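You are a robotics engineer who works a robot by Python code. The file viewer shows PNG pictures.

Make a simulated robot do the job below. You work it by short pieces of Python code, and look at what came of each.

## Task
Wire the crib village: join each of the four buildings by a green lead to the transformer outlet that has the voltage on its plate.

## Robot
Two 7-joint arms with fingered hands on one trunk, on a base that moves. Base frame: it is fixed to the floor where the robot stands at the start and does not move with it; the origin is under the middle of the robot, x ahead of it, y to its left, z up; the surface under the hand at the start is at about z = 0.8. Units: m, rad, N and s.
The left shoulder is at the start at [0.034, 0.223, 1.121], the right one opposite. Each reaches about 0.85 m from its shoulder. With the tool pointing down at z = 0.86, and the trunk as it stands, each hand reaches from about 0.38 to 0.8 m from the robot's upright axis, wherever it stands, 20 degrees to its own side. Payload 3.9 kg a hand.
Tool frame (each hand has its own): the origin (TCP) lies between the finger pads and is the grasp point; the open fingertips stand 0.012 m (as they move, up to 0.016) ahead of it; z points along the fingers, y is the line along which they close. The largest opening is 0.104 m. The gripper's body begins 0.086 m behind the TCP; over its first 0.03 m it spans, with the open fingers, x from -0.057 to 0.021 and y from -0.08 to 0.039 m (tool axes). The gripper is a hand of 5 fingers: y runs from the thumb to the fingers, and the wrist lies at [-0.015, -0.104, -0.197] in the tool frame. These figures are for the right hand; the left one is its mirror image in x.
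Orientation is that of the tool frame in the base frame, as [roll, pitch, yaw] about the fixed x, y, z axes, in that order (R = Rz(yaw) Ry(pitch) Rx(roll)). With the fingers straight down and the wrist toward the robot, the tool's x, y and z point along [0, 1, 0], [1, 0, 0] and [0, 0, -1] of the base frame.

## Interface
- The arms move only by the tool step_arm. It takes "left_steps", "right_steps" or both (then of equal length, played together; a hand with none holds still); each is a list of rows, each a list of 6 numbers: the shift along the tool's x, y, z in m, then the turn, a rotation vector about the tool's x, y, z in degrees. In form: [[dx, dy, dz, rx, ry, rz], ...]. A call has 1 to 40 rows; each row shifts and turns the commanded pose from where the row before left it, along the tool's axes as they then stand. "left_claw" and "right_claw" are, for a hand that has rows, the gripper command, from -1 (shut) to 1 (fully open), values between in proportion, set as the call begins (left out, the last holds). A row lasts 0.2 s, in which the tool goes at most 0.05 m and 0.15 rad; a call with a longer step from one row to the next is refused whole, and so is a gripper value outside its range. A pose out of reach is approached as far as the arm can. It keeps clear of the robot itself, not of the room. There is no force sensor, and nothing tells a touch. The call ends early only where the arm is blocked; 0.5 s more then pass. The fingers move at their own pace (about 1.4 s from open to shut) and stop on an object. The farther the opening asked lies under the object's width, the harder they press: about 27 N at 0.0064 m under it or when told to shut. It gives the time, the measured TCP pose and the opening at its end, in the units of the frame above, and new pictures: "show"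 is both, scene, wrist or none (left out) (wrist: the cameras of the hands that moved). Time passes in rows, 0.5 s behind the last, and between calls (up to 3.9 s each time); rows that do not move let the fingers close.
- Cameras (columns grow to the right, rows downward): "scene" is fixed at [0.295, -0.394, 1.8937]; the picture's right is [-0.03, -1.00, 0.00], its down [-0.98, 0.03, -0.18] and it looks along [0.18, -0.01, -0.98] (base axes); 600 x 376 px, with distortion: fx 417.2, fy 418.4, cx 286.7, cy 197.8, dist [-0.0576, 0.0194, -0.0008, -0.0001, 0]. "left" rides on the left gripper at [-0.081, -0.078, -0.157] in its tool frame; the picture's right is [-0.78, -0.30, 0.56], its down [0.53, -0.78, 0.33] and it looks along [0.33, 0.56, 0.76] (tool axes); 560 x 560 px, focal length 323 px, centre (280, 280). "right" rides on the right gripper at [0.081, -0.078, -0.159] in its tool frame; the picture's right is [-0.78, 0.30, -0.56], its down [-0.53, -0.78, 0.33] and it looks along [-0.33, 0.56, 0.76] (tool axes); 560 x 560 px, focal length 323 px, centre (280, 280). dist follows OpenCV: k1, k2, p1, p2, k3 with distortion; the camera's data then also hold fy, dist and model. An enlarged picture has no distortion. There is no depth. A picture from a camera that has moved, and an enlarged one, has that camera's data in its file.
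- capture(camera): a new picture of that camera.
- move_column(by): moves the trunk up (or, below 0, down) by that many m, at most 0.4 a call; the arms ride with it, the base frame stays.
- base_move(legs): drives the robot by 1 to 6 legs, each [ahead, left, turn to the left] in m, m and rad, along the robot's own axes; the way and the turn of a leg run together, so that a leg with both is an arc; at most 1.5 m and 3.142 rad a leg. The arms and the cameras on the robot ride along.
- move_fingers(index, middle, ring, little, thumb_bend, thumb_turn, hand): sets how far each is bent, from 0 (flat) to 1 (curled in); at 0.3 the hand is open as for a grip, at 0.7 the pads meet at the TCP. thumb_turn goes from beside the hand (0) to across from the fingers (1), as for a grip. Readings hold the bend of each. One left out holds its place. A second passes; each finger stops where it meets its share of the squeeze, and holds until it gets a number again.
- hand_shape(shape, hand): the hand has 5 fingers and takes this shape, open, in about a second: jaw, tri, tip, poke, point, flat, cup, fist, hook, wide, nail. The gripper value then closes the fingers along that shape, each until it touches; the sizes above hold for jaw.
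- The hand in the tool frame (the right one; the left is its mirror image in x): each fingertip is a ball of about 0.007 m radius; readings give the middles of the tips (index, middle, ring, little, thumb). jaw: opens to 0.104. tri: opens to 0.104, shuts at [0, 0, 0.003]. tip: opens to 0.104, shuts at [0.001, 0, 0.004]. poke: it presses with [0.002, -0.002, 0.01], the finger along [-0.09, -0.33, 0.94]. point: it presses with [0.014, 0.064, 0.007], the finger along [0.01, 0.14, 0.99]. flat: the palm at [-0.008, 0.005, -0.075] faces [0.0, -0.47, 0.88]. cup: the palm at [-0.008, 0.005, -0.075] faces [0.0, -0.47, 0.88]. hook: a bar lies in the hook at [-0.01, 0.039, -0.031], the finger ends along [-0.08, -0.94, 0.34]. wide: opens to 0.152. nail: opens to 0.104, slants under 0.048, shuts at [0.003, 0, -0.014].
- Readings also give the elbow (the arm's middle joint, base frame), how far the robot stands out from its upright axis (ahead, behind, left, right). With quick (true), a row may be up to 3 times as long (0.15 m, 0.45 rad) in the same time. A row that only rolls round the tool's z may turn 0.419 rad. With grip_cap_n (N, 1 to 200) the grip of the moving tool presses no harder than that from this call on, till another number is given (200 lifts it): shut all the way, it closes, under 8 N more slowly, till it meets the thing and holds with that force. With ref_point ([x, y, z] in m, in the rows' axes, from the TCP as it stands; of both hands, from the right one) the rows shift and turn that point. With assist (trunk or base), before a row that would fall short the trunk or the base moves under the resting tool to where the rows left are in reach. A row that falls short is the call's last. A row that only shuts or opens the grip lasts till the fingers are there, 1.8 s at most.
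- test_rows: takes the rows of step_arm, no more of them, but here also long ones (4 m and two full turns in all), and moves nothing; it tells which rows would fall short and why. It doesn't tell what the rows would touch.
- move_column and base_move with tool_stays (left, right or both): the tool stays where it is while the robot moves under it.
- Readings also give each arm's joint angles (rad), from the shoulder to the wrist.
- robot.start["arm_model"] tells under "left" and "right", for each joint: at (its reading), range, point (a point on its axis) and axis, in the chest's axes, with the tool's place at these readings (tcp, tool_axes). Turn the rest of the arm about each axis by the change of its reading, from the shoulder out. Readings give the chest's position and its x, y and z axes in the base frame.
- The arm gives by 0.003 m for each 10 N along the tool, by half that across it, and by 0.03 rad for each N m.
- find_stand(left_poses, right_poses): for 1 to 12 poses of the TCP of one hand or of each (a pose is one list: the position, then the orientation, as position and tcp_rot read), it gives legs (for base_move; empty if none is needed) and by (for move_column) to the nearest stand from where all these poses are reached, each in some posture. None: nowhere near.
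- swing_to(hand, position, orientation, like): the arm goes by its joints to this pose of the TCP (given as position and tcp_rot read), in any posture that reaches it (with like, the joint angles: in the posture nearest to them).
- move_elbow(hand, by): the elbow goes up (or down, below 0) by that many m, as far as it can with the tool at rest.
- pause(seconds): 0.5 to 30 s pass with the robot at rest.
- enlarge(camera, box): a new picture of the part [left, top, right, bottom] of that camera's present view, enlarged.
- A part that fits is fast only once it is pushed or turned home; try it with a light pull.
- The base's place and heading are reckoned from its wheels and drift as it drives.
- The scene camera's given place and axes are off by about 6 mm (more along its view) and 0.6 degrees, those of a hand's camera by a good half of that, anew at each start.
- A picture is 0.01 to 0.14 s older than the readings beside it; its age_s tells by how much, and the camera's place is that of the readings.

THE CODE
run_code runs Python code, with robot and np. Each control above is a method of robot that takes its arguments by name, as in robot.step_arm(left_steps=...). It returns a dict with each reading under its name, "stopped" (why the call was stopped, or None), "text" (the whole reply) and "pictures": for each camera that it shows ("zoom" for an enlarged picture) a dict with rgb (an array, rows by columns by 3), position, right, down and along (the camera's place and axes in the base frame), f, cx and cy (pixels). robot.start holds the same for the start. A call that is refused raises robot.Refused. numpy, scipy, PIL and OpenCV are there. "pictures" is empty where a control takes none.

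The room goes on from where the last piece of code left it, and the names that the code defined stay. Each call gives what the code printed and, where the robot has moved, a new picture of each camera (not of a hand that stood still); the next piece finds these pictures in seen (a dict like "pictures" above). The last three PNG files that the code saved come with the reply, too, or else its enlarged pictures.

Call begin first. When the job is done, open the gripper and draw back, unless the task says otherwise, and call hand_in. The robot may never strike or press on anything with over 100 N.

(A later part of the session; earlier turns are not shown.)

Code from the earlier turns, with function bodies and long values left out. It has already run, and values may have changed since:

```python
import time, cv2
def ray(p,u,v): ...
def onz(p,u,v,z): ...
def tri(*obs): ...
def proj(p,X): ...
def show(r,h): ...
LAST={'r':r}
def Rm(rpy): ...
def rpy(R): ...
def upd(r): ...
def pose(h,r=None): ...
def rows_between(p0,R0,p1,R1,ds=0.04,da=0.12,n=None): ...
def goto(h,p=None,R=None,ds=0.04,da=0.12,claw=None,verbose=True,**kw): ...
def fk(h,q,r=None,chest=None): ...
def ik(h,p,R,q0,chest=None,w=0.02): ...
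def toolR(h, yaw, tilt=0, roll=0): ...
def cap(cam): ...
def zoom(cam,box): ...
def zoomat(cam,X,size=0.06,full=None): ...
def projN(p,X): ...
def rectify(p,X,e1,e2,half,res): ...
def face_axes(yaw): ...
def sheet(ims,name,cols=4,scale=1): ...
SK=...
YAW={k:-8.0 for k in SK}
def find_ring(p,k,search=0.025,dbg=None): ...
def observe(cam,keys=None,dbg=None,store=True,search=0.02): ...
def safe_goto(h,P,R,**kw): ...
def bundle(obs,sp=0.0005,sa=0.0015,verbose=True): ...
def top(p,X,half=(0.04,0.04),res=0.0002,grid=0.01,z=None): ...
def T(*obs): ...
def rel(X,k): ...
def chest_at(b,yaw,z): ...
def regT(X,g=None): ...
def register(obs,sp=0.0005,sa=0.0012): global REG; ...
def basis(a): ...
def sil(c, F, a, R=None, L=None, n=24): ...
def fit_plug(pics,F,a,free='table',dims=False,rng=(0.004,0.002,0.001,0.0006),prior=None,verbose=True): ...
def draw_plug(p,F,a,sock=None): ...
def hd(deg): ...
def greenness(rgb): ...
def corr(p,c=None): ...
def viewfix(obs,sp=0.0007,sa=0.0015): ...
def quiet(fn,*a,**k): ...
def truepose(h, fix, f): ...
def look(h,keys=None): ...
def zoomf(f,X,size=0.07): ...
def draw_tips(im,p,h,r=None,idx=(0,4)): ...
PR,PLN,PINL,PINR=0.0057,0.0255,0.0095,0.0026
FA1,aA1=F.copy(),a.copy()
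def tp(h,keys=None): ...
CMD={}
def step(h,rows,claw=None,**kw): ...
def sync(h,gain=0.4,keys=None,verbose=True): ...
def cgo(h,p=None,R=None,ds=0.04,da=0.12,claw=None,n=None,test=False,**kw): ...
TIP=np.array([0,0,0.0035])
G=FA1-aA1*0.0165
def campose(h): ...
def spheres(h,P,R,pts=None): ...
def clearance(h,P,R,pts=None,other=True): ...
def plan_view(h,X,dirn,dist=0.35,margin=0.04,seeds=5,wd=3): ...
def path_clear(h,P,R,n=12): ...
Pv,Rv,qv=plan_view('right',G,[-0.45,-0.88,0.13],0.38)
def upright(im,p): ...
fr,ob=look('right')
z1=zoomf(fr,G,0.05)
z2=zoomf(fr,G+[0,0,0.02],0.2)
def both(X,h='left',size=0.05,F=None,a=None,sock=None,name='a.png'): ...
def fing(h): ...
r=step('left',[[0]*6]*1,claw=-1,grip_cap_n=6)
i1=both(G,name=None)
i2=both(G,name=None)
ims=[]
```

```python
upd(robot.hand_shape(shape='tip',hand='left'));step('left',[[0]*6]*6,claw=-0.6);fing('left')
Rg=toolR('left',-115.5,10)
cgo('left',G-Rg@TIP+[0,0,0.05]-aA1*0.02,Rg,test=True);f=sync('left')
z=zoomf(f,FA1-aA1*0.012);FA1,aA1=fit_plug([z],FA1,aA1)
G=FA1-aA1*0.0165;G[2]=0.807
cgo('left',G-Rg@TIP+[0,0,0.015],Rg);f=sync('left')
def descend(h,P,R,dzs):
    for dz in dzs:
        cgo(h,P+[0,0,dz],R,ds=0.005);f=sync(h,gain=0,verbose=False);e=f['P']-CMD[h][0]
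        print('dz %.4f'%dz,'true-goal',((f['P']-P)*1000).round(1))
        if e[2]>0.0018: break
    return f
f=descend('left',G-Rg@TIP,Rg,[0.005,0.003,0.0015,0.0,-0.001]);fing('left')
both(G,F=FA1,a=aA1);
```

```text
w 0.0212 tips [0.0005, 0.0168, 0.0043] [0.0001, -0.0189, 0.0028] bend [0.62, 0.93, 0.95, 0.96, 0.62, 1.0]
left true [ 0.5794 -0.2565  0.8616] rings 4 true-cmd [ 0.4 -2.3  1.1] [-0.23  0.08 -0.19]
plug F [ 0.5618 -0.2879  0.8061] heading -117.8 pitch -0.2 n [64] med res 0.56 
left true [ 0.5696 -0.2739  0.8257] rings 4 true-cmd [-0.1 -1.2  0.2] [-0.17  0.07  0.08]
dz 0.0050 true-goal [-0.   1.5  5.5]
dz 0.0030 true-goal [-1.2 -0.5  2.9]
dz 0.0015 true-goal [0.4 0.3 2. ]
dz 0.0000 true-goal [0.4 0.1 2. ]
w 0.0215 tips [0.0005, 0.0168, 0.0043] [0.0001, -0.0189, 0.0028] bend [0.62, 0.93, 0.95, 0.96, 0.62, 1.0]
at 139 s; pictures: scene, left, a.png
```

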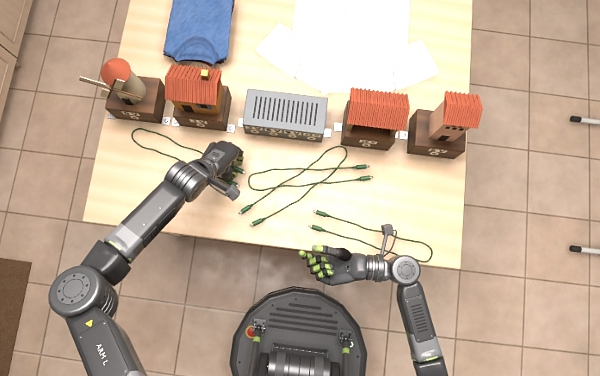

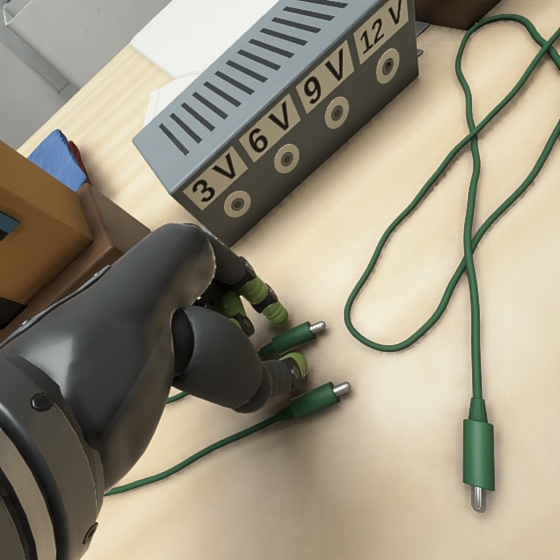

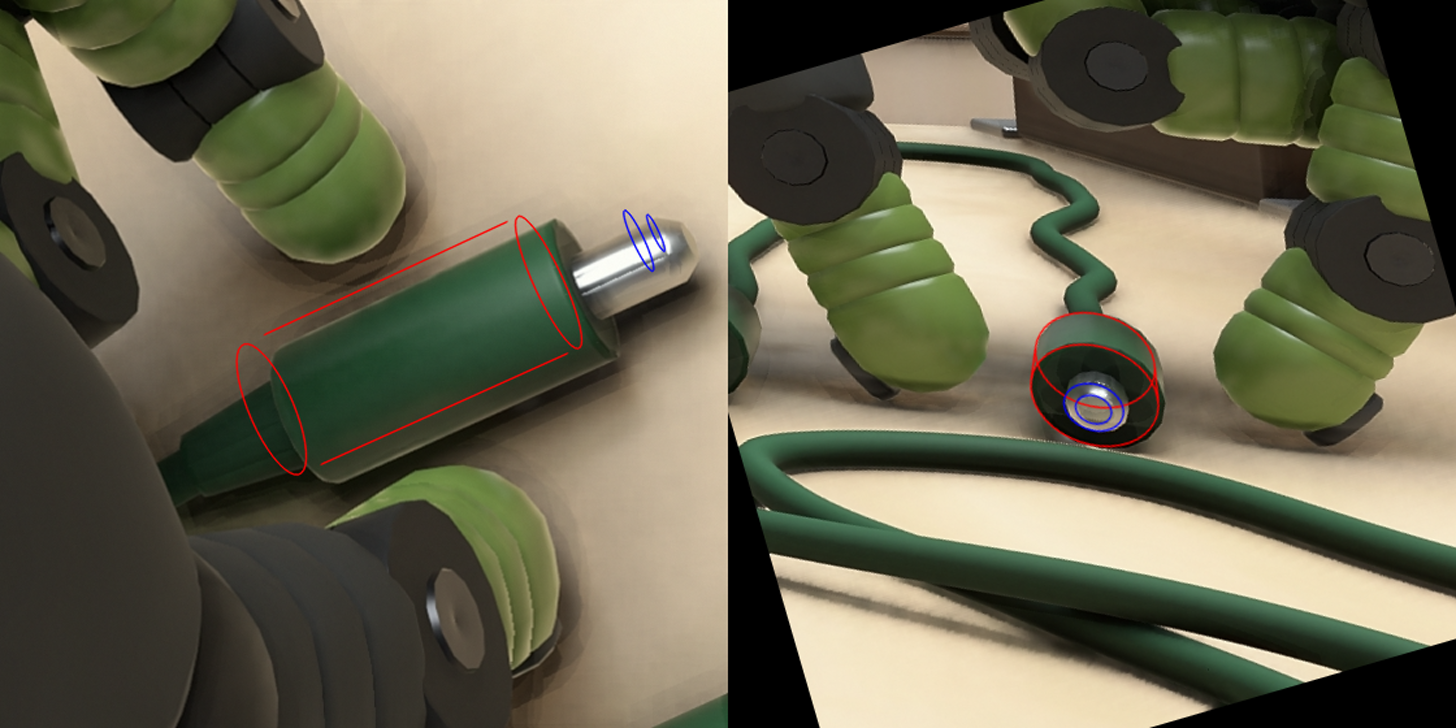

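```python
r=step('left',[[0]*6]*4,claw=-0.83,grip_cap_n=8);fing('left');print(r['left_position'])
i1=both(G,name=None)
cgo('left',CMD['left'][0]+[0,0,0.012],ds=0.004);fing('left')
i2=both(G+[0,0,0.005],name=None)
sheet(i1+i2,'a.png',2)
```

```text
w 0.0111 tips [-0.0005, 0.0098, 0.0029] [-0.0009, -0.0118, 0.0019] bend [0.69, 1.0, 1.0, 1.0, 0.66, 1.0]
[0.5676, -0.2733, 0.8116]
w 0.0101 tips [-0.0016, 0.0068, 0.0019] [-0.001, -0.0078, 0.001] bend [0.71, 0.99, 1.0, 1.0, 0.67, 1.0]
at 143 s; pictures: scene, left, a.png
```

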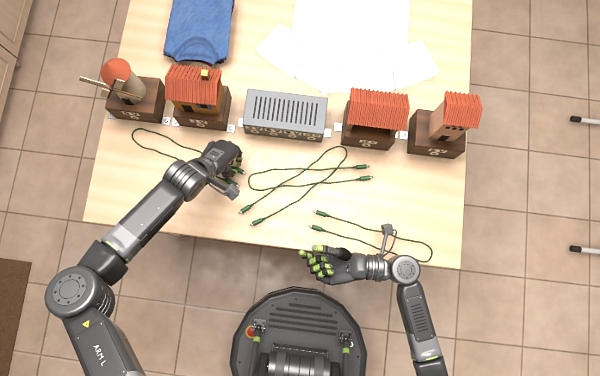

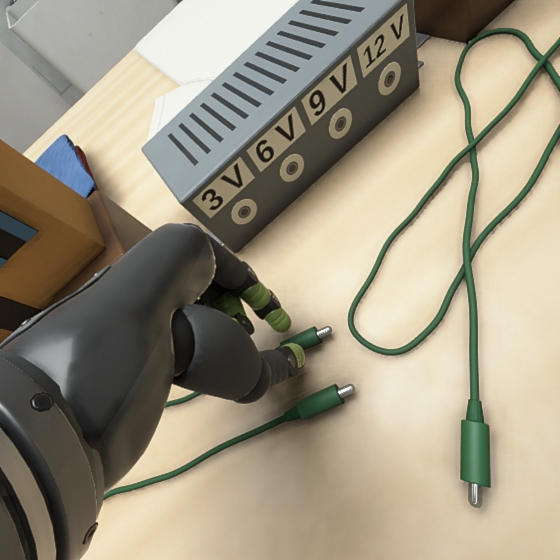

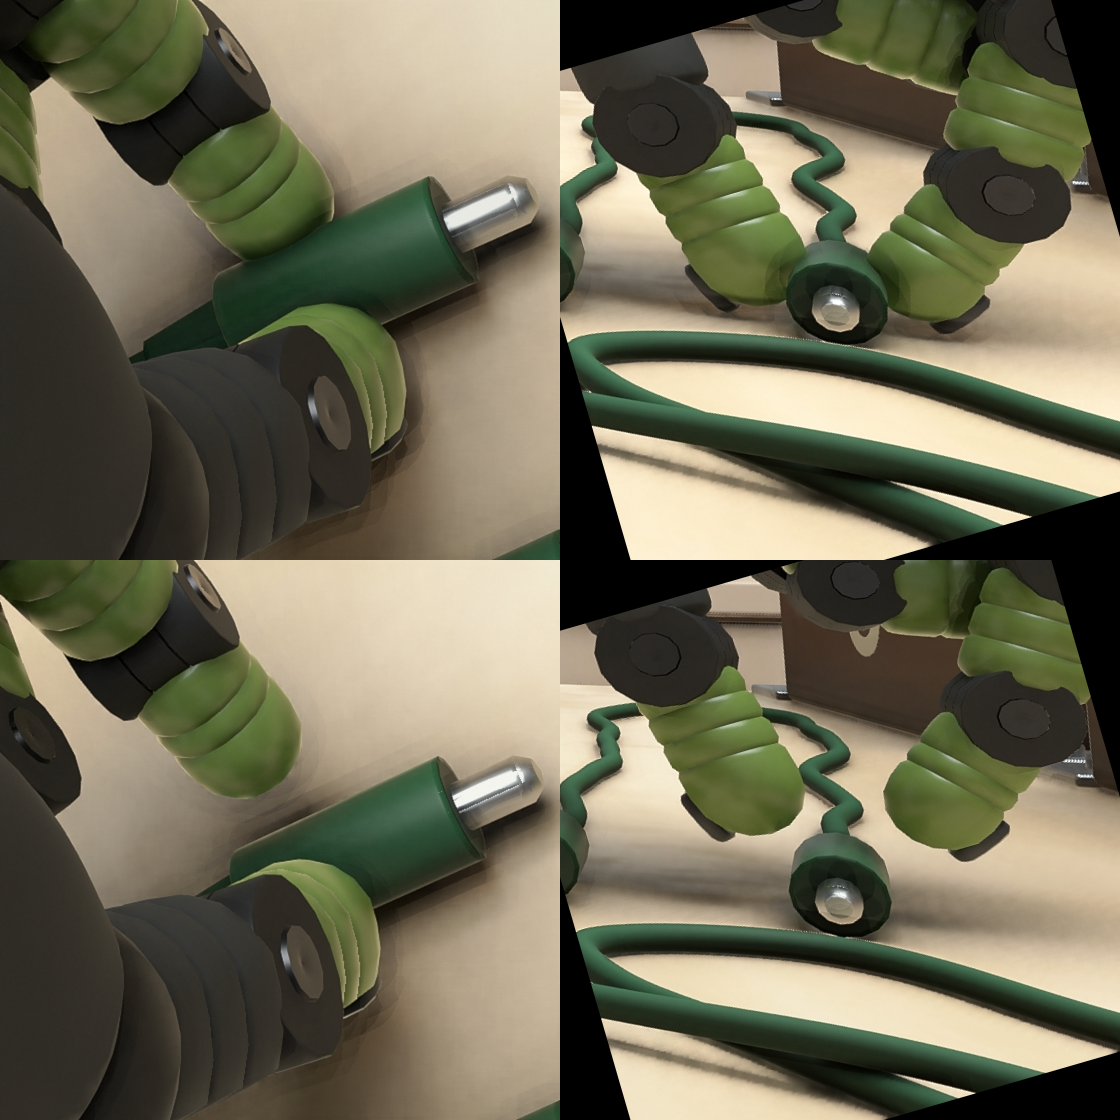

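```python
for i in range(3):
    upd(robot.pause(seconds=0.5));fing('left')
i1=both(G+[0,0,0.005],name=None)
for c in (-0.6,-0.8,-0.87,-0.94):
    step('left',[[0]*6]*3,claw=c);fing('left');upd(robot.pause(seconds=1));fing('left')
    i1+=both(G+[0,0,0.005],name=None)[1:]
sheet(i1,'a.png',3)
```

```text
w 0.0107 tips [-0.0013, 0.0119, 0.0042] [-0.0003, -0.0123, 0.0026] bend [0.66, 0.93, 0.95, 0.96, 0.67, 1.0]
w 0.0107 tips [-0.0013, 0.0119, 0.0042] [-0.0003, -0.0123, 0.0026] bend [0.66, 0.93, 0.95, 0.96, 0.67, 1.0]
w 0.0107 tips [-0.0013, 0.0119, 0.0042] [-0.0003, -0.0123, 0.0026] bend [0.66, 0.93, 0.95, 0.96, 0.67, 1.0]
w 0.022 tips [-0.0006, 0.0173, 0.0041] [0.0, -0.0179, 0.003] bend [0.62, 0.93, 0.95, 0.96, 0.62, 1.0]
w 0.022 tips [-0.0006, 0.0173, 0.0041] [0.0, -0.0179, 0.003] bend [0.62, 0.93, 0.95, 0.96, 0.62, 1.0]
w 0.0082 tips [-0.002, 0.0118, 0.0047] [0.0002, -0.0129, 0.0032] bend [0.65, 0.93, 0.95, 0.96, 0.67, 1.0]
w 0.0095 tips [-0.002, 0.0118, 0.0047] [0.0002, -0.0129, 0.0032] bend [0.65, 0.93, 0.95, 0.96, 0.67, 1.0]
w 0.0066 tips [-0.0008, 0.0105, 0.0035] [0.0001, -0.0109, 0.003] bend [0.67, 0.93, 0.95, 0.96, 0.67, 1.0]
w 0.0068 tips [-0.0008, 0.0105, 0.0035] [0.0001, -0.0109, 0.003] bend [0.67, 0.93, 0.95, 0.96, 0.67, 1.0]
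w 0.0027 tips [-0.0022, 0.0079, 0.004] [0.0003, -0.0086, 0.0022] bend [0.69, 0.93, 0.95, 0.96, 0.69, 1.0]
w 0.0027 tips [-0.001, 0.008, 0.0039] [0.0004, -0.0095, 0.0039] bend [0.68, 0.93, 0.95, 0.96, 0.69, 1.0]
at 153 s; pictures: scene, left, a.png
```

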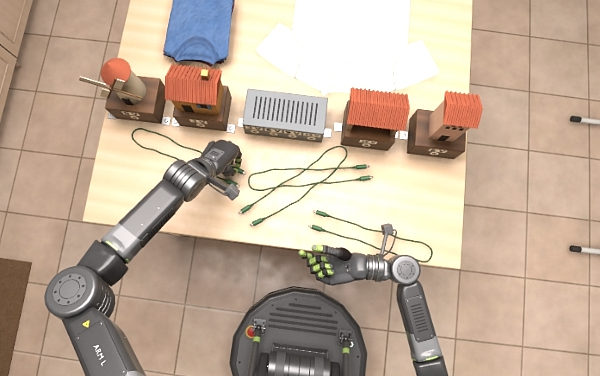

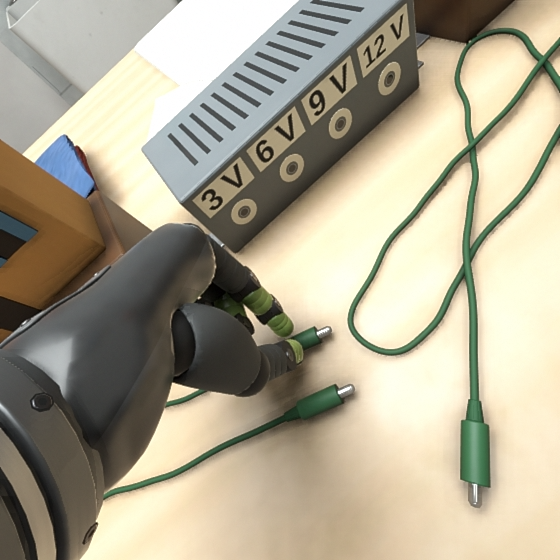

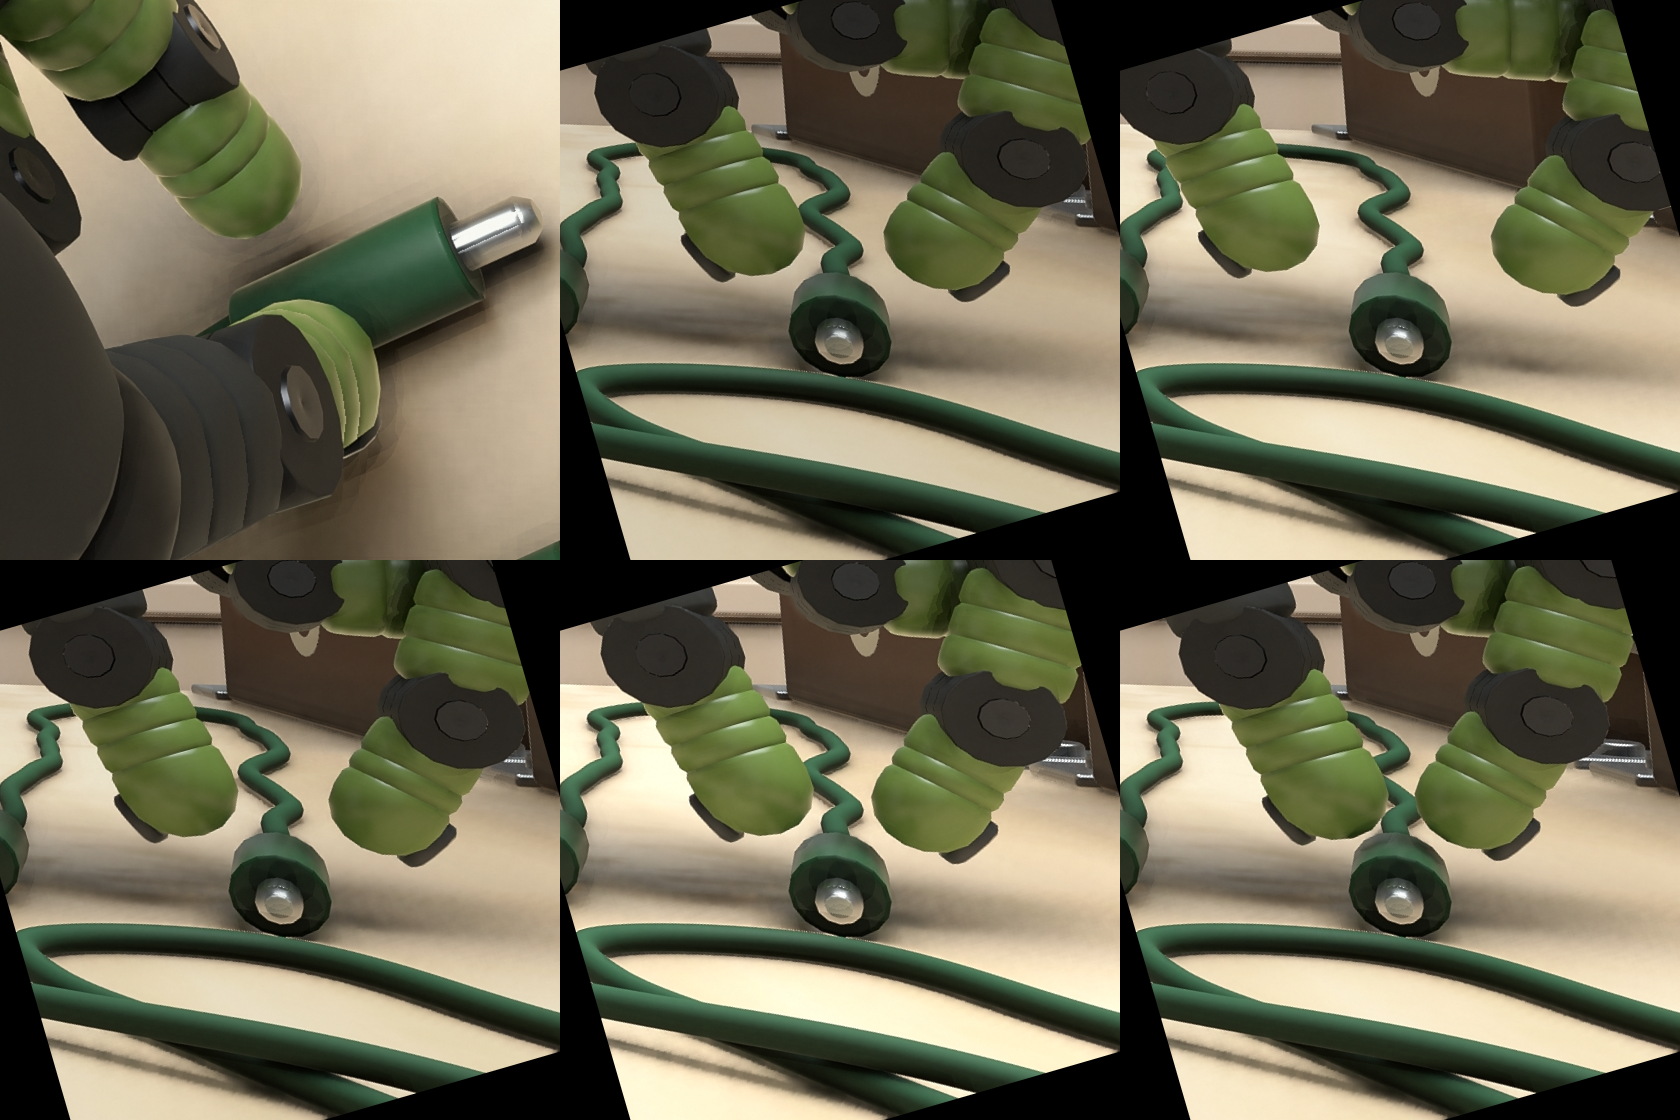

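```python
step('left',[[0]*6]*2,claw=-0.55)
cgo('left',CMD['left'][0]+[0,0,0.02],ds=0.01)
FA2,aA2=regT([0.5225,-0.2675,0.8058]),hd(-115)
cgo('left',FA2-aA2*0.045+[0,0,0.045],toolR('left',-115,15));f=sync('left')
z=zoomf(f,FA2-aA2*0.012);FA2,aA2=fit_plug([z],FA2,aA2);im=[draw_plug(z,FA2,aA2)]
def hdg(a): return np.degrees(np.arctan2(a[1],a[0]))
G2=FA2-aA2*0.013;G2[2]=0.8105;Rg=toolR('left',hdg(aA2),10)
cgo('left',G2-Rg@TIP+[0,0,0.02],Rg);f=sync('left')
cgo('left',G2-Rg@TIP,Rg,ds=0.006);f=sync('left')
im+=both(G2,name=None,size=0.08)[1:]
sd=np.cross([0,0,1.],aA2)
cgo('left',G2-Rg@TIP-sd*0.042,Rg,ds=0.004);f=sync('left')
cgo('left',G2-Rg@TIP-sd*0.038+[0,0,0.04],Rg,ds=0.01);f=sync('left')
im+=both(G2-sd*0.03,name=None,size=0.12)
sheet(im,'a.png',2)
```

```text
left true [ 0.5445 -0.2299  0.8518] rings 4 true-cmd [-1.7  0.   1. ] [-0.09 -0.17 -0.08]
plug F [ 0.5268 -0.2703  0.8058] heading -115.7 pitch 0.0 n [64] med res 0.19 
left true [ 0.5321 -0.2576  0.8318] rings 4 true-cmd [-0.6  0.5 -2.1] [-0.13 -0.03  0.05]
left true [ 0.5337 -0.2574  0.8153] rings 4 true-cmd [1.  0.6 1.3] [-0.13  0.04 -0.1 ]
left true [ 0.4947 -0.2377  0.8131] rings 5 true-cmd [-0.2  2.1 -0.9] [-0.14  0.09 -0.05]
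left true [ 0.5005 -0.2422  0.8533] rings 4 true-cmd [ 2.1 -0.6 -0.7] [-0.04 -0.    0.06]
at 162 s; pictures: scene, left, a.png
```

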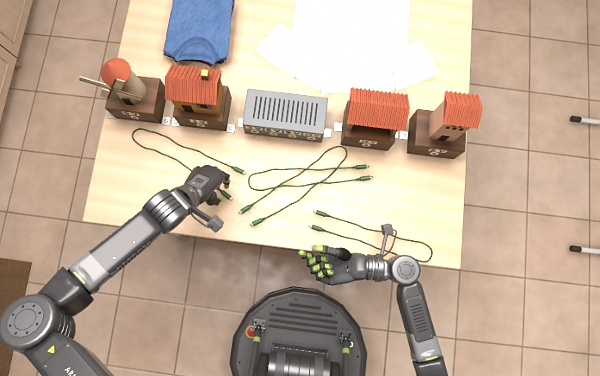

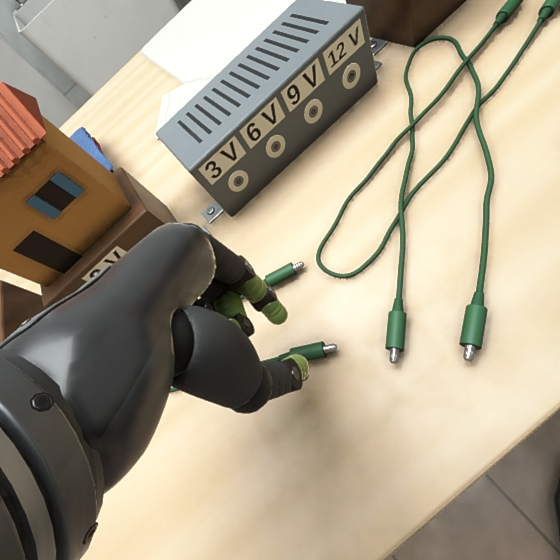

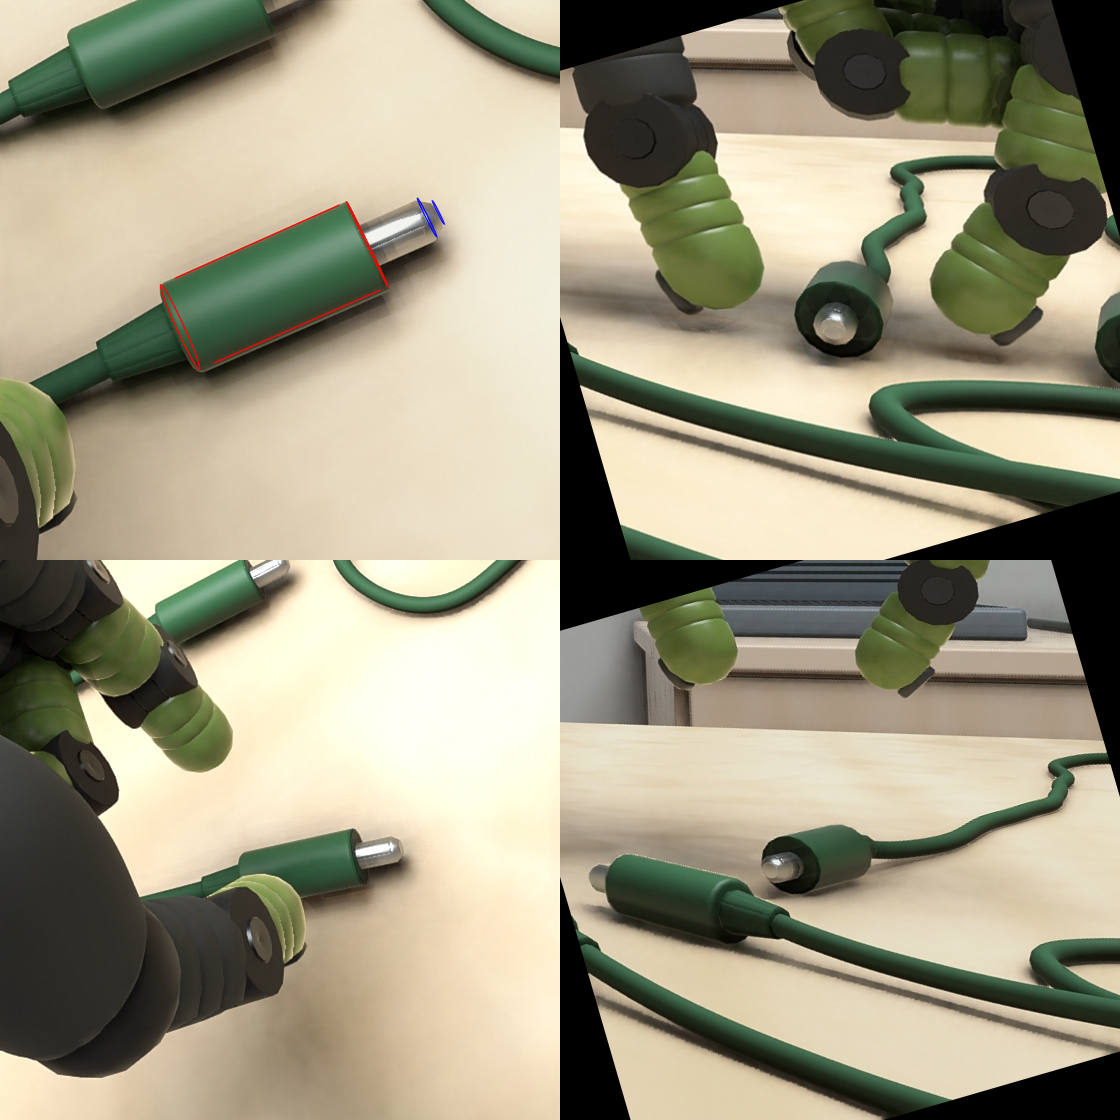

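```python
upd(robot.hand_shape(shape='nail',hand='left'));step('left',[[0]*6]*7,claw=-0.55,grip_cap_n=5);fing('left')
def NAIL(h): return np.array([0.003 if h=='right' else -0.003,0,-0.014])
cgo('left',FA1-aA1*0.045+[0,0,0.04],toolR('left',-117,15));f=sync('left')
z=zoomf(f,FA1-aA1*0.012);FA1,aA1=fit_plug([z],FA1,aA1);im=[draw_plug(z,FA1,aA1)]
G=FA1-aA1*0.015;G[2]=0.809;Rg=toolR('left',hdg(aA1),10);Pg=G-Rg@NAIL('left')
cgo('left',Pg+[0,0,0.015],Rg);f=sync('left')
f=descend('left',Pg,Rg,[0.005,0.002,0.0005,-0.001,-0.002]);fing('left')
im+=both(G,name=None,size=0.07)
sheet(im,'a.png',3)
```

```text
w 0.0238 tips [-0.0017, 0.0191, -0.0136] [-0.0025, -0.0202, -0.0151] bend [0.71, 0.93, 0.95, 0.96, 0.5, 1.0]
left true [ 0.5824 -0.2473  0.8469] rings 4 true-cmd [-0.4  0.8  0.6] [-0.03 -0.04  0.08]
plug F [ 0.5607 -0.2884  0.8061] heading -117.4 pitch -0.2 n [65] med res 0.17 
left true [ 0.5677 -0.2769  0.8103] rings 4 true-cmd [-0.2 -2.3  0.6] [0.06 0.07 0.08]
dz 0.0050 true-goal [-0.3  1.6  4.9]
dz 0.0020 true-goal [0.5 1.7 3.1]
dz 0.0005 true-goal [1.  0.5 1.5]
dz -0.0010 true-goal [ 0.2 -0.5 -0.1]
dz -0.0020 true-goal [ 0.2 -0.5 -0.2]
w 0.0238 tips [-0.0017, 0.0191, -0.0136] [-0.0025, -0.0202, -0.0151] bend [0.71, 0.93, 0.95, 0.96, 0.5, 1.0]
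at 171 s; pictures: scene, left, a.png
```

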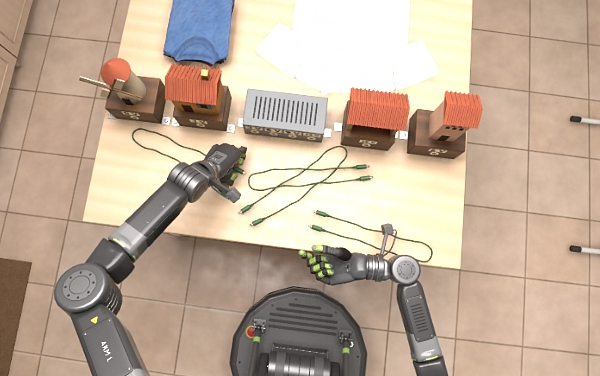

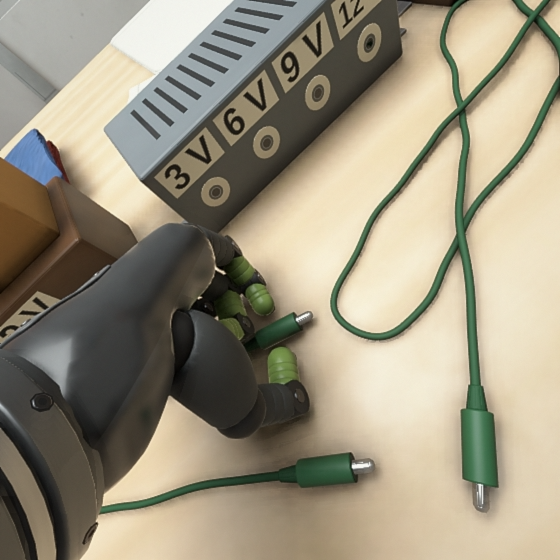

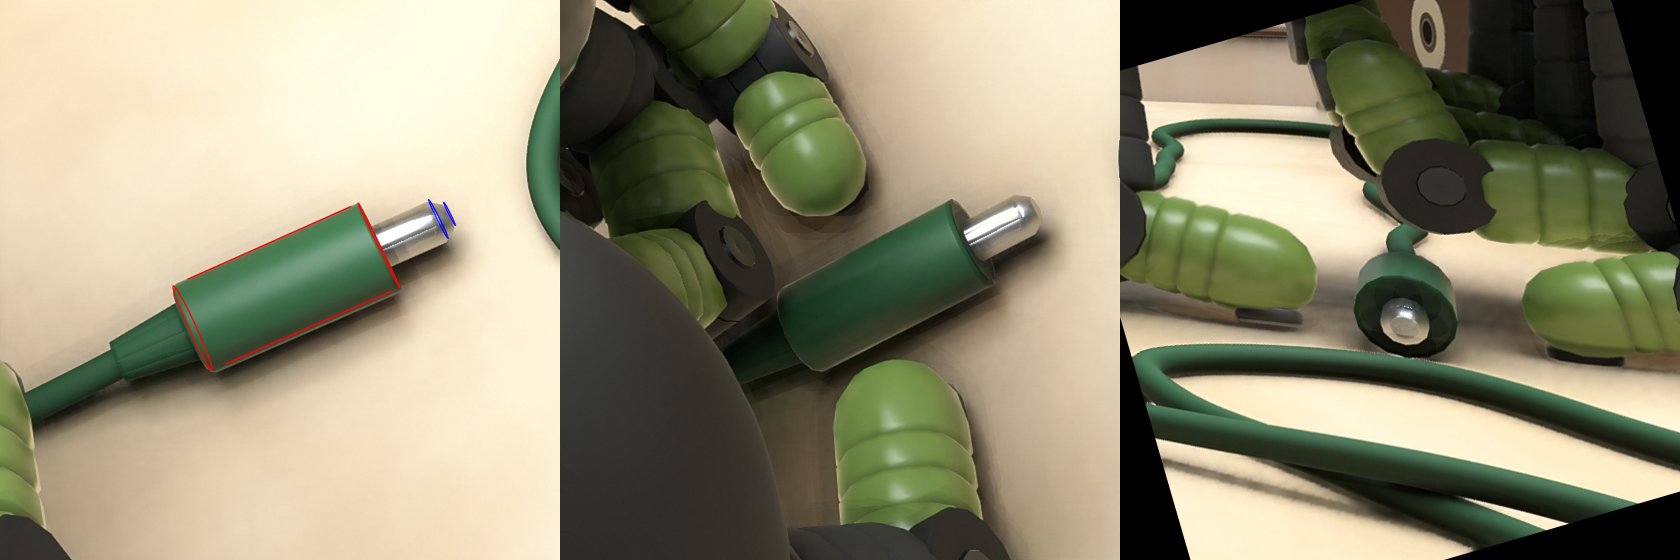

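```python
r=step('left',[[0]*6]*1,claw=-1,grip_cap_n=5);fing('left');print(r['left_position'],r['t'])
i1=both(G,name=None)
cgo('left',CMD['left'][0]+[0,0,0.024],ds=0.008);fing('left')
i2=both(G+[0,0,0.02],name=None)
sheet(i1+i2,'a.png',2)
```

```text
w 0.0121 tips [-0.0032, 0.0106, -0.0137] [-0.004, -0.0152, -0.0153] bend [0.74, 0.93, 0.95, 0.96, 0.5, 1.0]
[0.5669, -0.2753, 0.7933] 172.1
w 0.0069 tips [-0.0047, 0.0091, -0.0134] [-0.0026, -0.0131, -0.015] bend [0.75, 0.99, 1.0, 1.0, 0.5, 1.0]
at 174 s; pictures: scene, left, a.png
```

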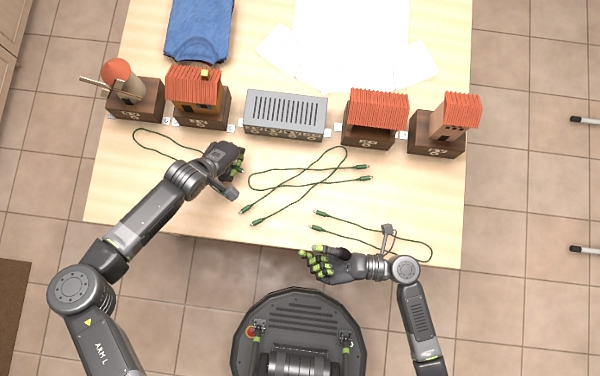

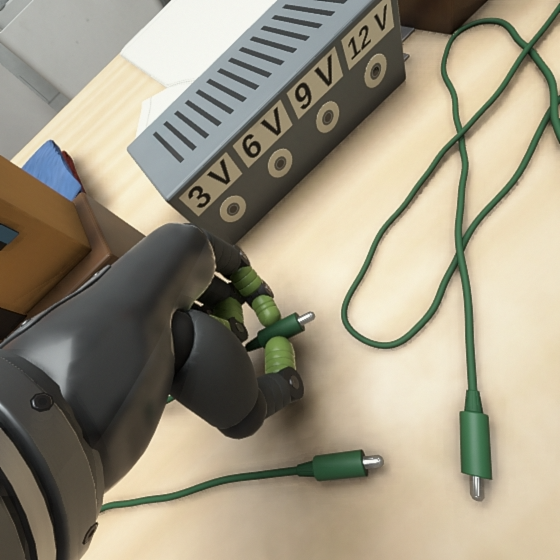

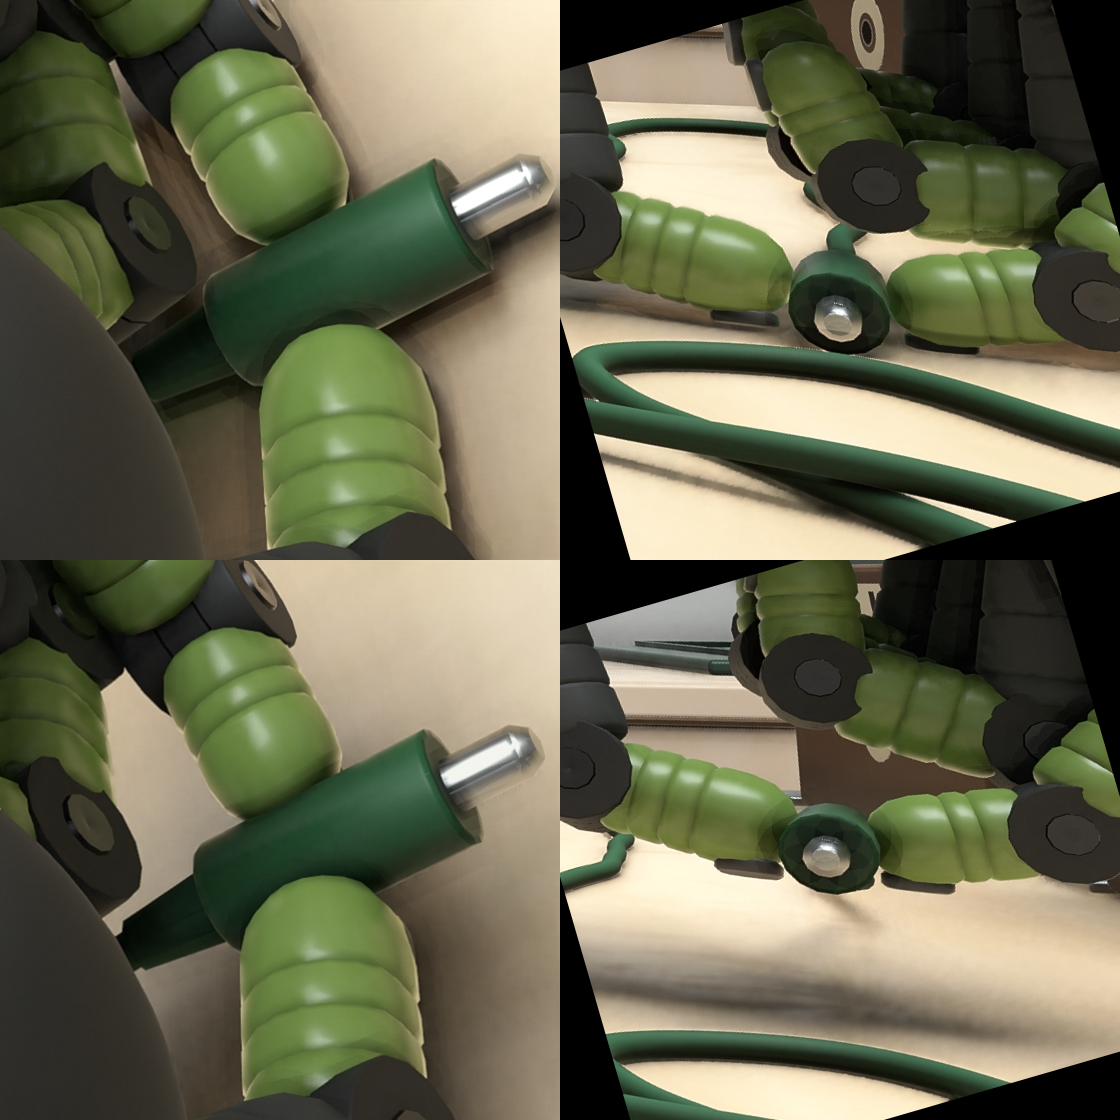

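```python
def tool_of(f,F,a): return f['R'].T@(F-f['P']),f['R'].T@a
HELD={}
def inhand(h,extra=(),f=None,verbose=True,rng=(0.003,0.0015,0.0008,0.0006),keys=None,gain=0.3):
    f=f or sync(h,gain=gain,verbose=False,keys=keys);Ft,at=HELD[h];F=f['P']+f['R']@Ft;a=f['R']@at
    z=zoomf(f,F-a*0.006,0.05);ps=[z]+[zoomf(g,F-a*0.004,0.05) for g in extra];ps=[p for p in ps if p is not None]
    def prior(F1,a1):
        Fq,aq=tool_of(f,F1,a1);m=Fq-aq*0.015;m0=Ft-at*0.015
        return [(m[1]-m0[1])/0.0005,(aq[1]-at[1])/0.02]
    F,a=fit_plug(ps,F,a,free='all',rng=rng,prior=prior,verbose=verbose)
    HELD[h]=tool_of(f,F,a);Ft,at=HELD[h]
    if verbose: print('   in tool: F',(Ft*1000).round(1),'mid',((Ft-at*0.015)*1000).round(1),'tilt %.1f yaw %.1f'%(-np.degrees(np.arcsin(-at[2])),np.degrees(np.arcsin(at[1]))))
    return F,a,ps,f
HELD['left']=(Rg.T@(FA1-Pg)+[0,-0.002,0],Rg.T@aA1)
ims=[]
for capn in (5,10,16,27):
    step('left',[[0]*6]*5,claw=-1,grip_cap_n=capn);fing('left')
    F,a,ps,f=inhand('left');ims.append(draw_plug(ps[0],F,a));z=zoomat('right',F,0.05);ims.append(upright(draw_plug(z,F,a),z))
    if abs(F[2]-0.806)<0.008: break
sheet(ims[0::2]+ims[1::2],'a.png',len(ims)//2,0.8)
```

```text
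w 0.0069 tips [-0.0047, 0.0091, -0.0134] [-0.0026, -0.0131, -0.015] bend [0.75, 1.0, 1.0, 1.0, 0.5, 1.0]
plug F [ 0.5619 -0.2887  0.8242] heading -111.9 pitch -10.6 n [43] med res 0.99 
   in tool: F [-15.7   0.1  -5.7] mid [ -1.7  -1.3 -10.9] tilt 20.5 yaw 5.3
w 0.0055 tips [-0.0047, 0.0083, -0.0143] [-0.0028, -0.0122, -0.0156] bend [0.75, 1.0, 1.0, 1.0, 0.5, 1.0]
plug F [ 0.5617 -0.2881  0.8223] heading -115.4 pitch -12.3 n [41] med res 1.30 
   in tool: F [-15.1  -0.3  -3.9] mid [-1.2 -0.8 -9.6] tilt 22.3 yaw 1.8
w 0.0044 tips [-0.0044, 0.0083, -0.013] [-0.0037, -0.012, -0.0146] bend [0.75, 1.0, 1.0, 1.0, 0.5, 1.0]
plug F [ 0.5619 -0.2883  0.822 ] heading -114.4 pitch -11.8 n [40] med res 1.78 
   in tool: F [-15.   -0.   -3.6] mid [-1.1 -0.8 -9.1] tilt 21.7 yaw 2.8
w 0.004 tips [-0.0036, 0.0077, -0.0128] [-0.0029, -0.0122, -0.0166] bend [0.75, 1.0, 1.0, 1.0, 0.5, 1.0]
plug F [ 0.5623 -0.2889  0.8242] heading -110.1 pitch -9.6 n [39] med res 1.02 
   in tool: F [-15.9   0.6  -5.7] mid [ -1.9  -1.3 -10.7] tilt 19.5 yaw 7.1
at 178 s; pictures: scene, a.png
```

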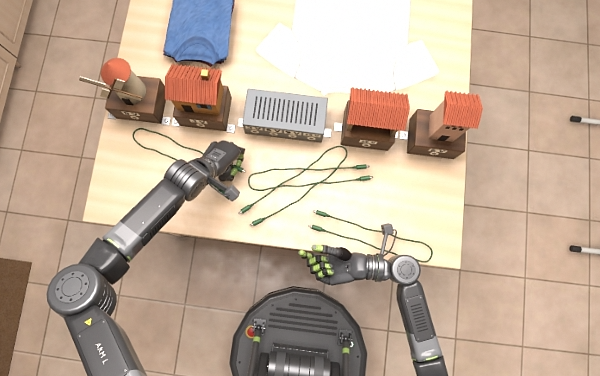

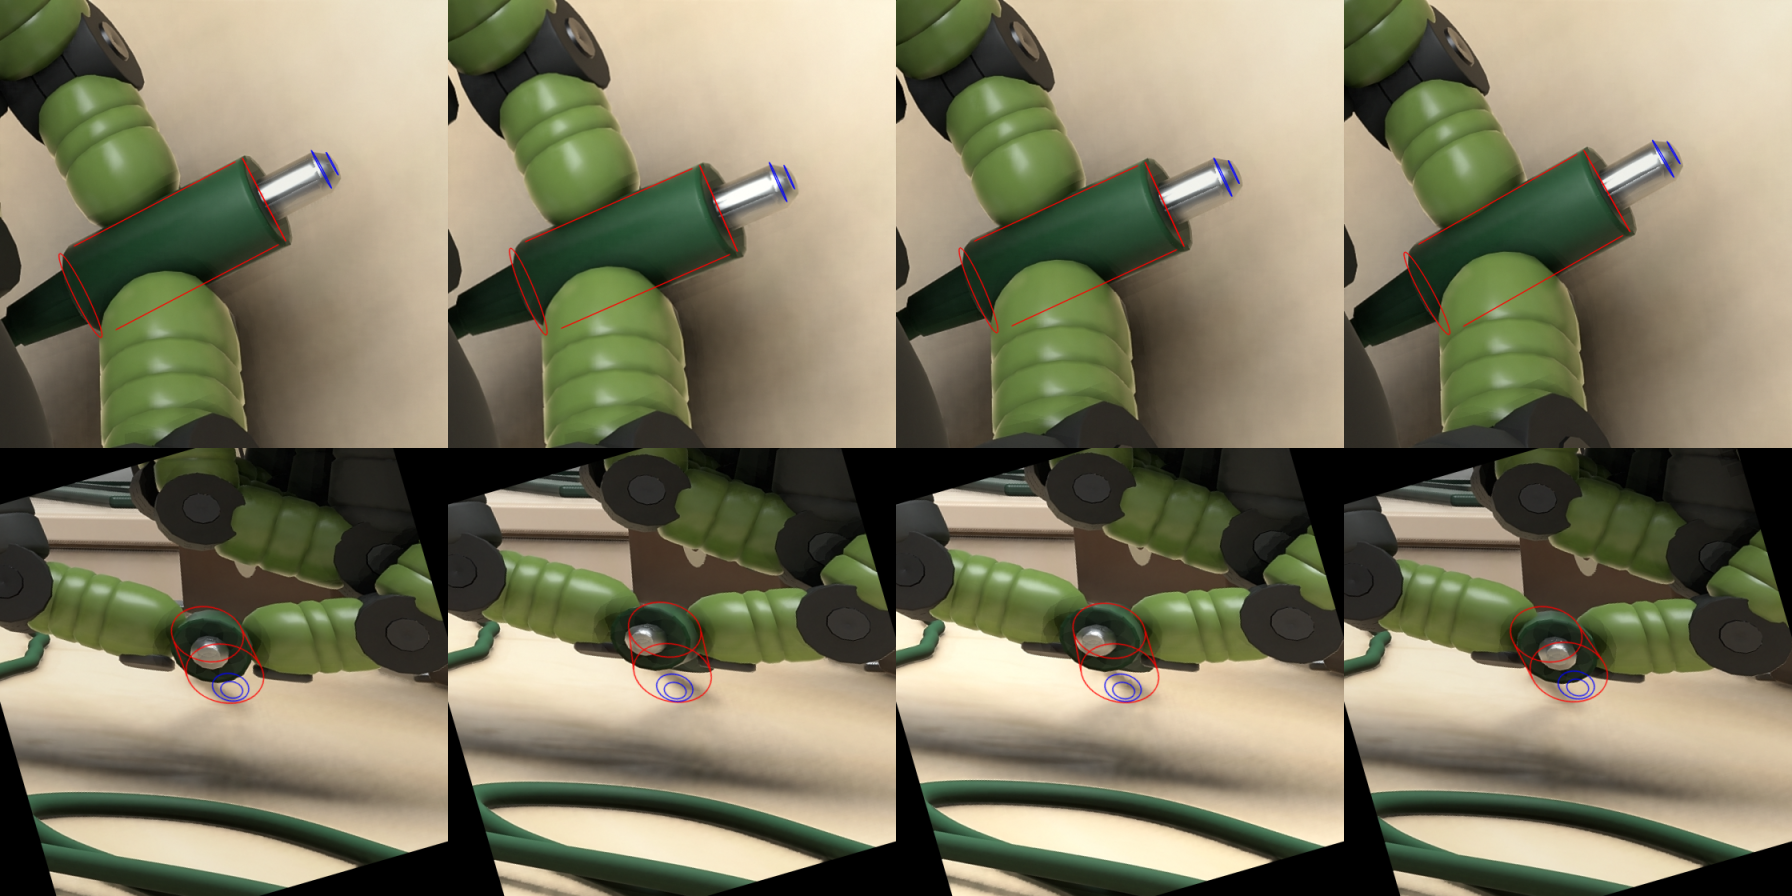

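```python
HELD['left']=(np.array([-0.0175,-0.001,-0.0115]),np.array([-1.,0.0,0.0]))
d,e1,e2=face_axes(YAW['house'])
def tcp_for(h,tip,R):
    Ft,at=HELD[h];return np.array(tip)-R@(Ft+at*PINL)
cgo('left',CMD['left'][0]+[0,0,0.03],ds=0.01)
Ri=toolR('left',YAW['house'],0,-10)
print(Ri@campose('left')[0])
Pi=tcp_for('left',SK['house']-d*0.09+[0,0,0.02],Ri)
print(robot.test_rows(left_steps=rows_between(*CMD['left'],Pi,Ri)+rows_between(Pi,Ri,tcp_for('left',SK['house']+d*0.01,Ri),Ri))['text'])
for roll in (-10,0,10,15):
    R_=toolR('left',YAW['house'],0,roll);q,e,ea,pts=ik('left',tcp_for('left',SK['house']+d*0.01,R_),R_,np.array(LAST['r']['left_joint angles']));print(roll,q.round(2),e,R_@campose('left')[0])
```

```text
[ 0.0719 -0.0619  0.1691]
left hand would fall short: row 19 (row 19: the arm is stretched; short by 0.026 m and 0.0 rad; the last pose is in reach with the trunk moved by -0.2 m; with assist the robot looks for a place from which the rows are in reach)
left fingertips at the last pose, as now bent (base frame): [[0.674, -0.17, 0.829], [0.661, -0.17, 0.876], [0.645, -0.168, 0.883], [0.633, -0.167, 0.888], [0.67, -0.189, 0.836]]
-10 [ 1.27  0.16 -1.61  0.13  1.11 -1.21  1.7 ] 0.012848170326914472 [ 0.0719 -0.0619  0.1691]
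0 [ 1.25  0.11 -1.69  0.13  1.01 -1.24  1.81] 0.013903966815568125 [ 0.0672 -0.0901  0.158 ]
10 [ 1.23  0.07 -1.78  0.13  0.9  -1.28  1.9 ] 0.016812756269564105 [ 0.063  -0.116   0.1421]
15 [ 1.22  0.05 -1.82  0.13  0.85 -1.3   1.95] 0.018899141947193814 [ 0.061  -0.1279  0.1324]
at 179 s; pictures: scene, left
```

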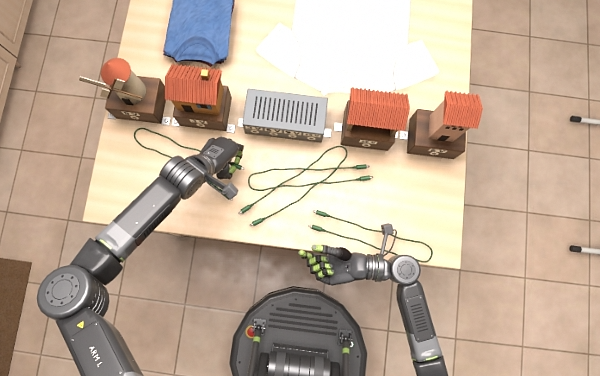

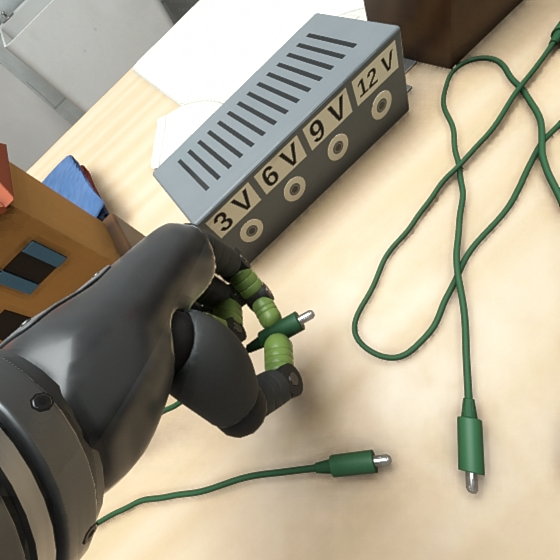

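```python
nl=-e1
r=LAST['r'];b=np.array(r['robot x, y, heading']);print(b,(SK['T3']-[b[0],b[1],0])@d,{k:round((SK[k]-[b[0],b[1],0])@nl,3) for k in SK},r['chest position'])
q0=np.array([0.9,0.3,-1.0,1.2,0.4,-1.6,2.0])
for dist in (0.62,0.58):
  for z in (1.27,1.22,1.15):
    for lat in (0.25,0.33,0.42):
        bb=SK['house']-d*dist-nl*lat;ch=chest_at(bb,YAW['house'],z)
        R_=toolR('left',YAW['house'],0,0);q,e,ea,pts=ik('left',tcp_for('left',SK['house']+d*0.01,R_),R_,q0,ch)
        print(dist,z,lat,q.round(2),round(e,4),pts[3][2].round(2))
```

```text
[-0.0311 -0.4283 -0.167 ] 0.6682396747047795 {'T3': np.float64(0.216), 'T6': np.float64(0.166), 'T9': np.float64(0.116), 'T12': np.float64(0.065), 'house': np.float64(0.361), 'mill': np.float64(0.541), 'stable': np.float64(-0.08), 'tower': np.float64(-0.261)} [-0.058, -0.4235, 1.2267]
0.62 1.27 0.25 [ 1.07  0.01 -1.06  0.33  0.33 -1.48  1.99] 0.0001 1.12
0.62 1.27 0.33 [ 1.04  0.19 -1.04  0.45  0.34 -1.46  1.92] 0.0001 1.11
0.62 1.27 0.42 [ 1.08  0.26 -1.02  0.28  0.37 -1.28  1.77] 0.0002 1.13
0.62 1.22 0.25 [ 1.07  0.14 -1.05  0.65  0.34 -1.7   2.  ] 0.0 1.07
0.62 1.22 0.33 [ 1.05  0.3  -1.03  0.71  0.36 -1.64  1.92] 0.0 1.07
0.62 1.22 0.42 [ 1.06  0.41 -1.    0.63  0.38 -1.51  1.79] 0.0 1.08
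0.62 1.15 0.25 [ 1.13  0.22 -1.02  0.85  0.37 -1.89  1.98] 0.0 1.02
0.62 1.15 0.33 [ 1.11  0.37 -1.    0.9   0.39 -1.82  1.89] 0.0 1.02
0.62 1.15 0.42 [ 1.12  0.5  -0.98  0.84  0.41 -1.7   1.76] 0.0 1.03
0.58 1.27 0.25 [ 0.93  0.22 -1.06  0.83  0.32 -1.72  2.1 ] 0.0 1.08
0.58 1.27 0.33 [ 0.91  0.37 -1.03  0.88  0.35 -1.65  2.01] 0.0 1.09
0.58 1.27 0.42 [ 0.91  0.49 -1.    0.82  0.38 -1.52  1.89] 0.0 1.1
0.58 1.22 0.25 [ 0.96  0.28 -1.03  1.    0.35 -1.86  2.08] 0.0 1.05
0.58 1.22 0.33 [ 0.94  0.43 -1.01  1.04  0.37 -1.78  2.  ] 0.0 1.05
0.58 1.22 0.42 [ 0.94  0.57 -0.98  0.98  0.4  -1.65  1.88] 0.0 1.06
0.58 1.15 0.25 [ 1.12  0.37 -1.18  1.14  0.57 -1.98  2.15] 0.0 1.02
0.58 1.15 0.33 [ 1.02  0.49 -0.98  1.18  0.41 -1.94  1.96] 0.0 1.0
0.58 1.15 0.42 [ 1.01  0.63 -0.95  1.13  0.44 -1.81  1.84] 0.0 1.01
at 179 s; pictures: none, as the robot has not moved
```

```python
goto('right',pose('right')[0]+[-0.0,-0.08,0.10])
r=upd(robot.base_move(legs=[[0.07,-0.03,0]],tool_stays='left'));print(r['stopped'],r['robot x, y, heading'],r['left_position'],r['left_joint angles'],r['right_position']);fing('left')
ob=observe('left',store=False,search=0.012);register(ob)
CMD.pop('left');f=sync('left')
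```

```text
right at [ 0.3411 -0.5289  1.023 ] err mm [0.2 0.8 0.2] deg [-0.15  0.08 -0.06] q [0.192, 0.407, -0.25, 1.801, 1.916, -1.311, 2.21]
None [0.0318, -0.4673, -0.169] [0.568, -0.2766, 0.8452] [1.068, 1.068, -1.477, 1.635, 1.215, -0.571, 0.398] [0.4048, -0.5697, 1.0242]
w 0.0039 tips [-0.0036, 0.0077, -0.0128] [-0.0028, -0.0106, -0.0153] bend [0.75, 1.0, 1.0, 1.0, 0.5, 1.0]
left 78 [('T3', np.float64(11.02)), ('T6', np.float64(11.02)), ('T9', np.float64(11.03)), ('T12', np.float64(11.05))]
REG mm/mrad [ 4.98 -6.26  1.15] sd [0.61 0.59 2.09] cost 2.0 dof 8
left true [ 0.568  -0.2767  0.8459] rings 4 true-cmd [0. 0. 0.] [0. 0. 0.]
at 183 s; pictures: scene, right, 865_zoom.png, 866_zoom.png, 867_zoom.png
```

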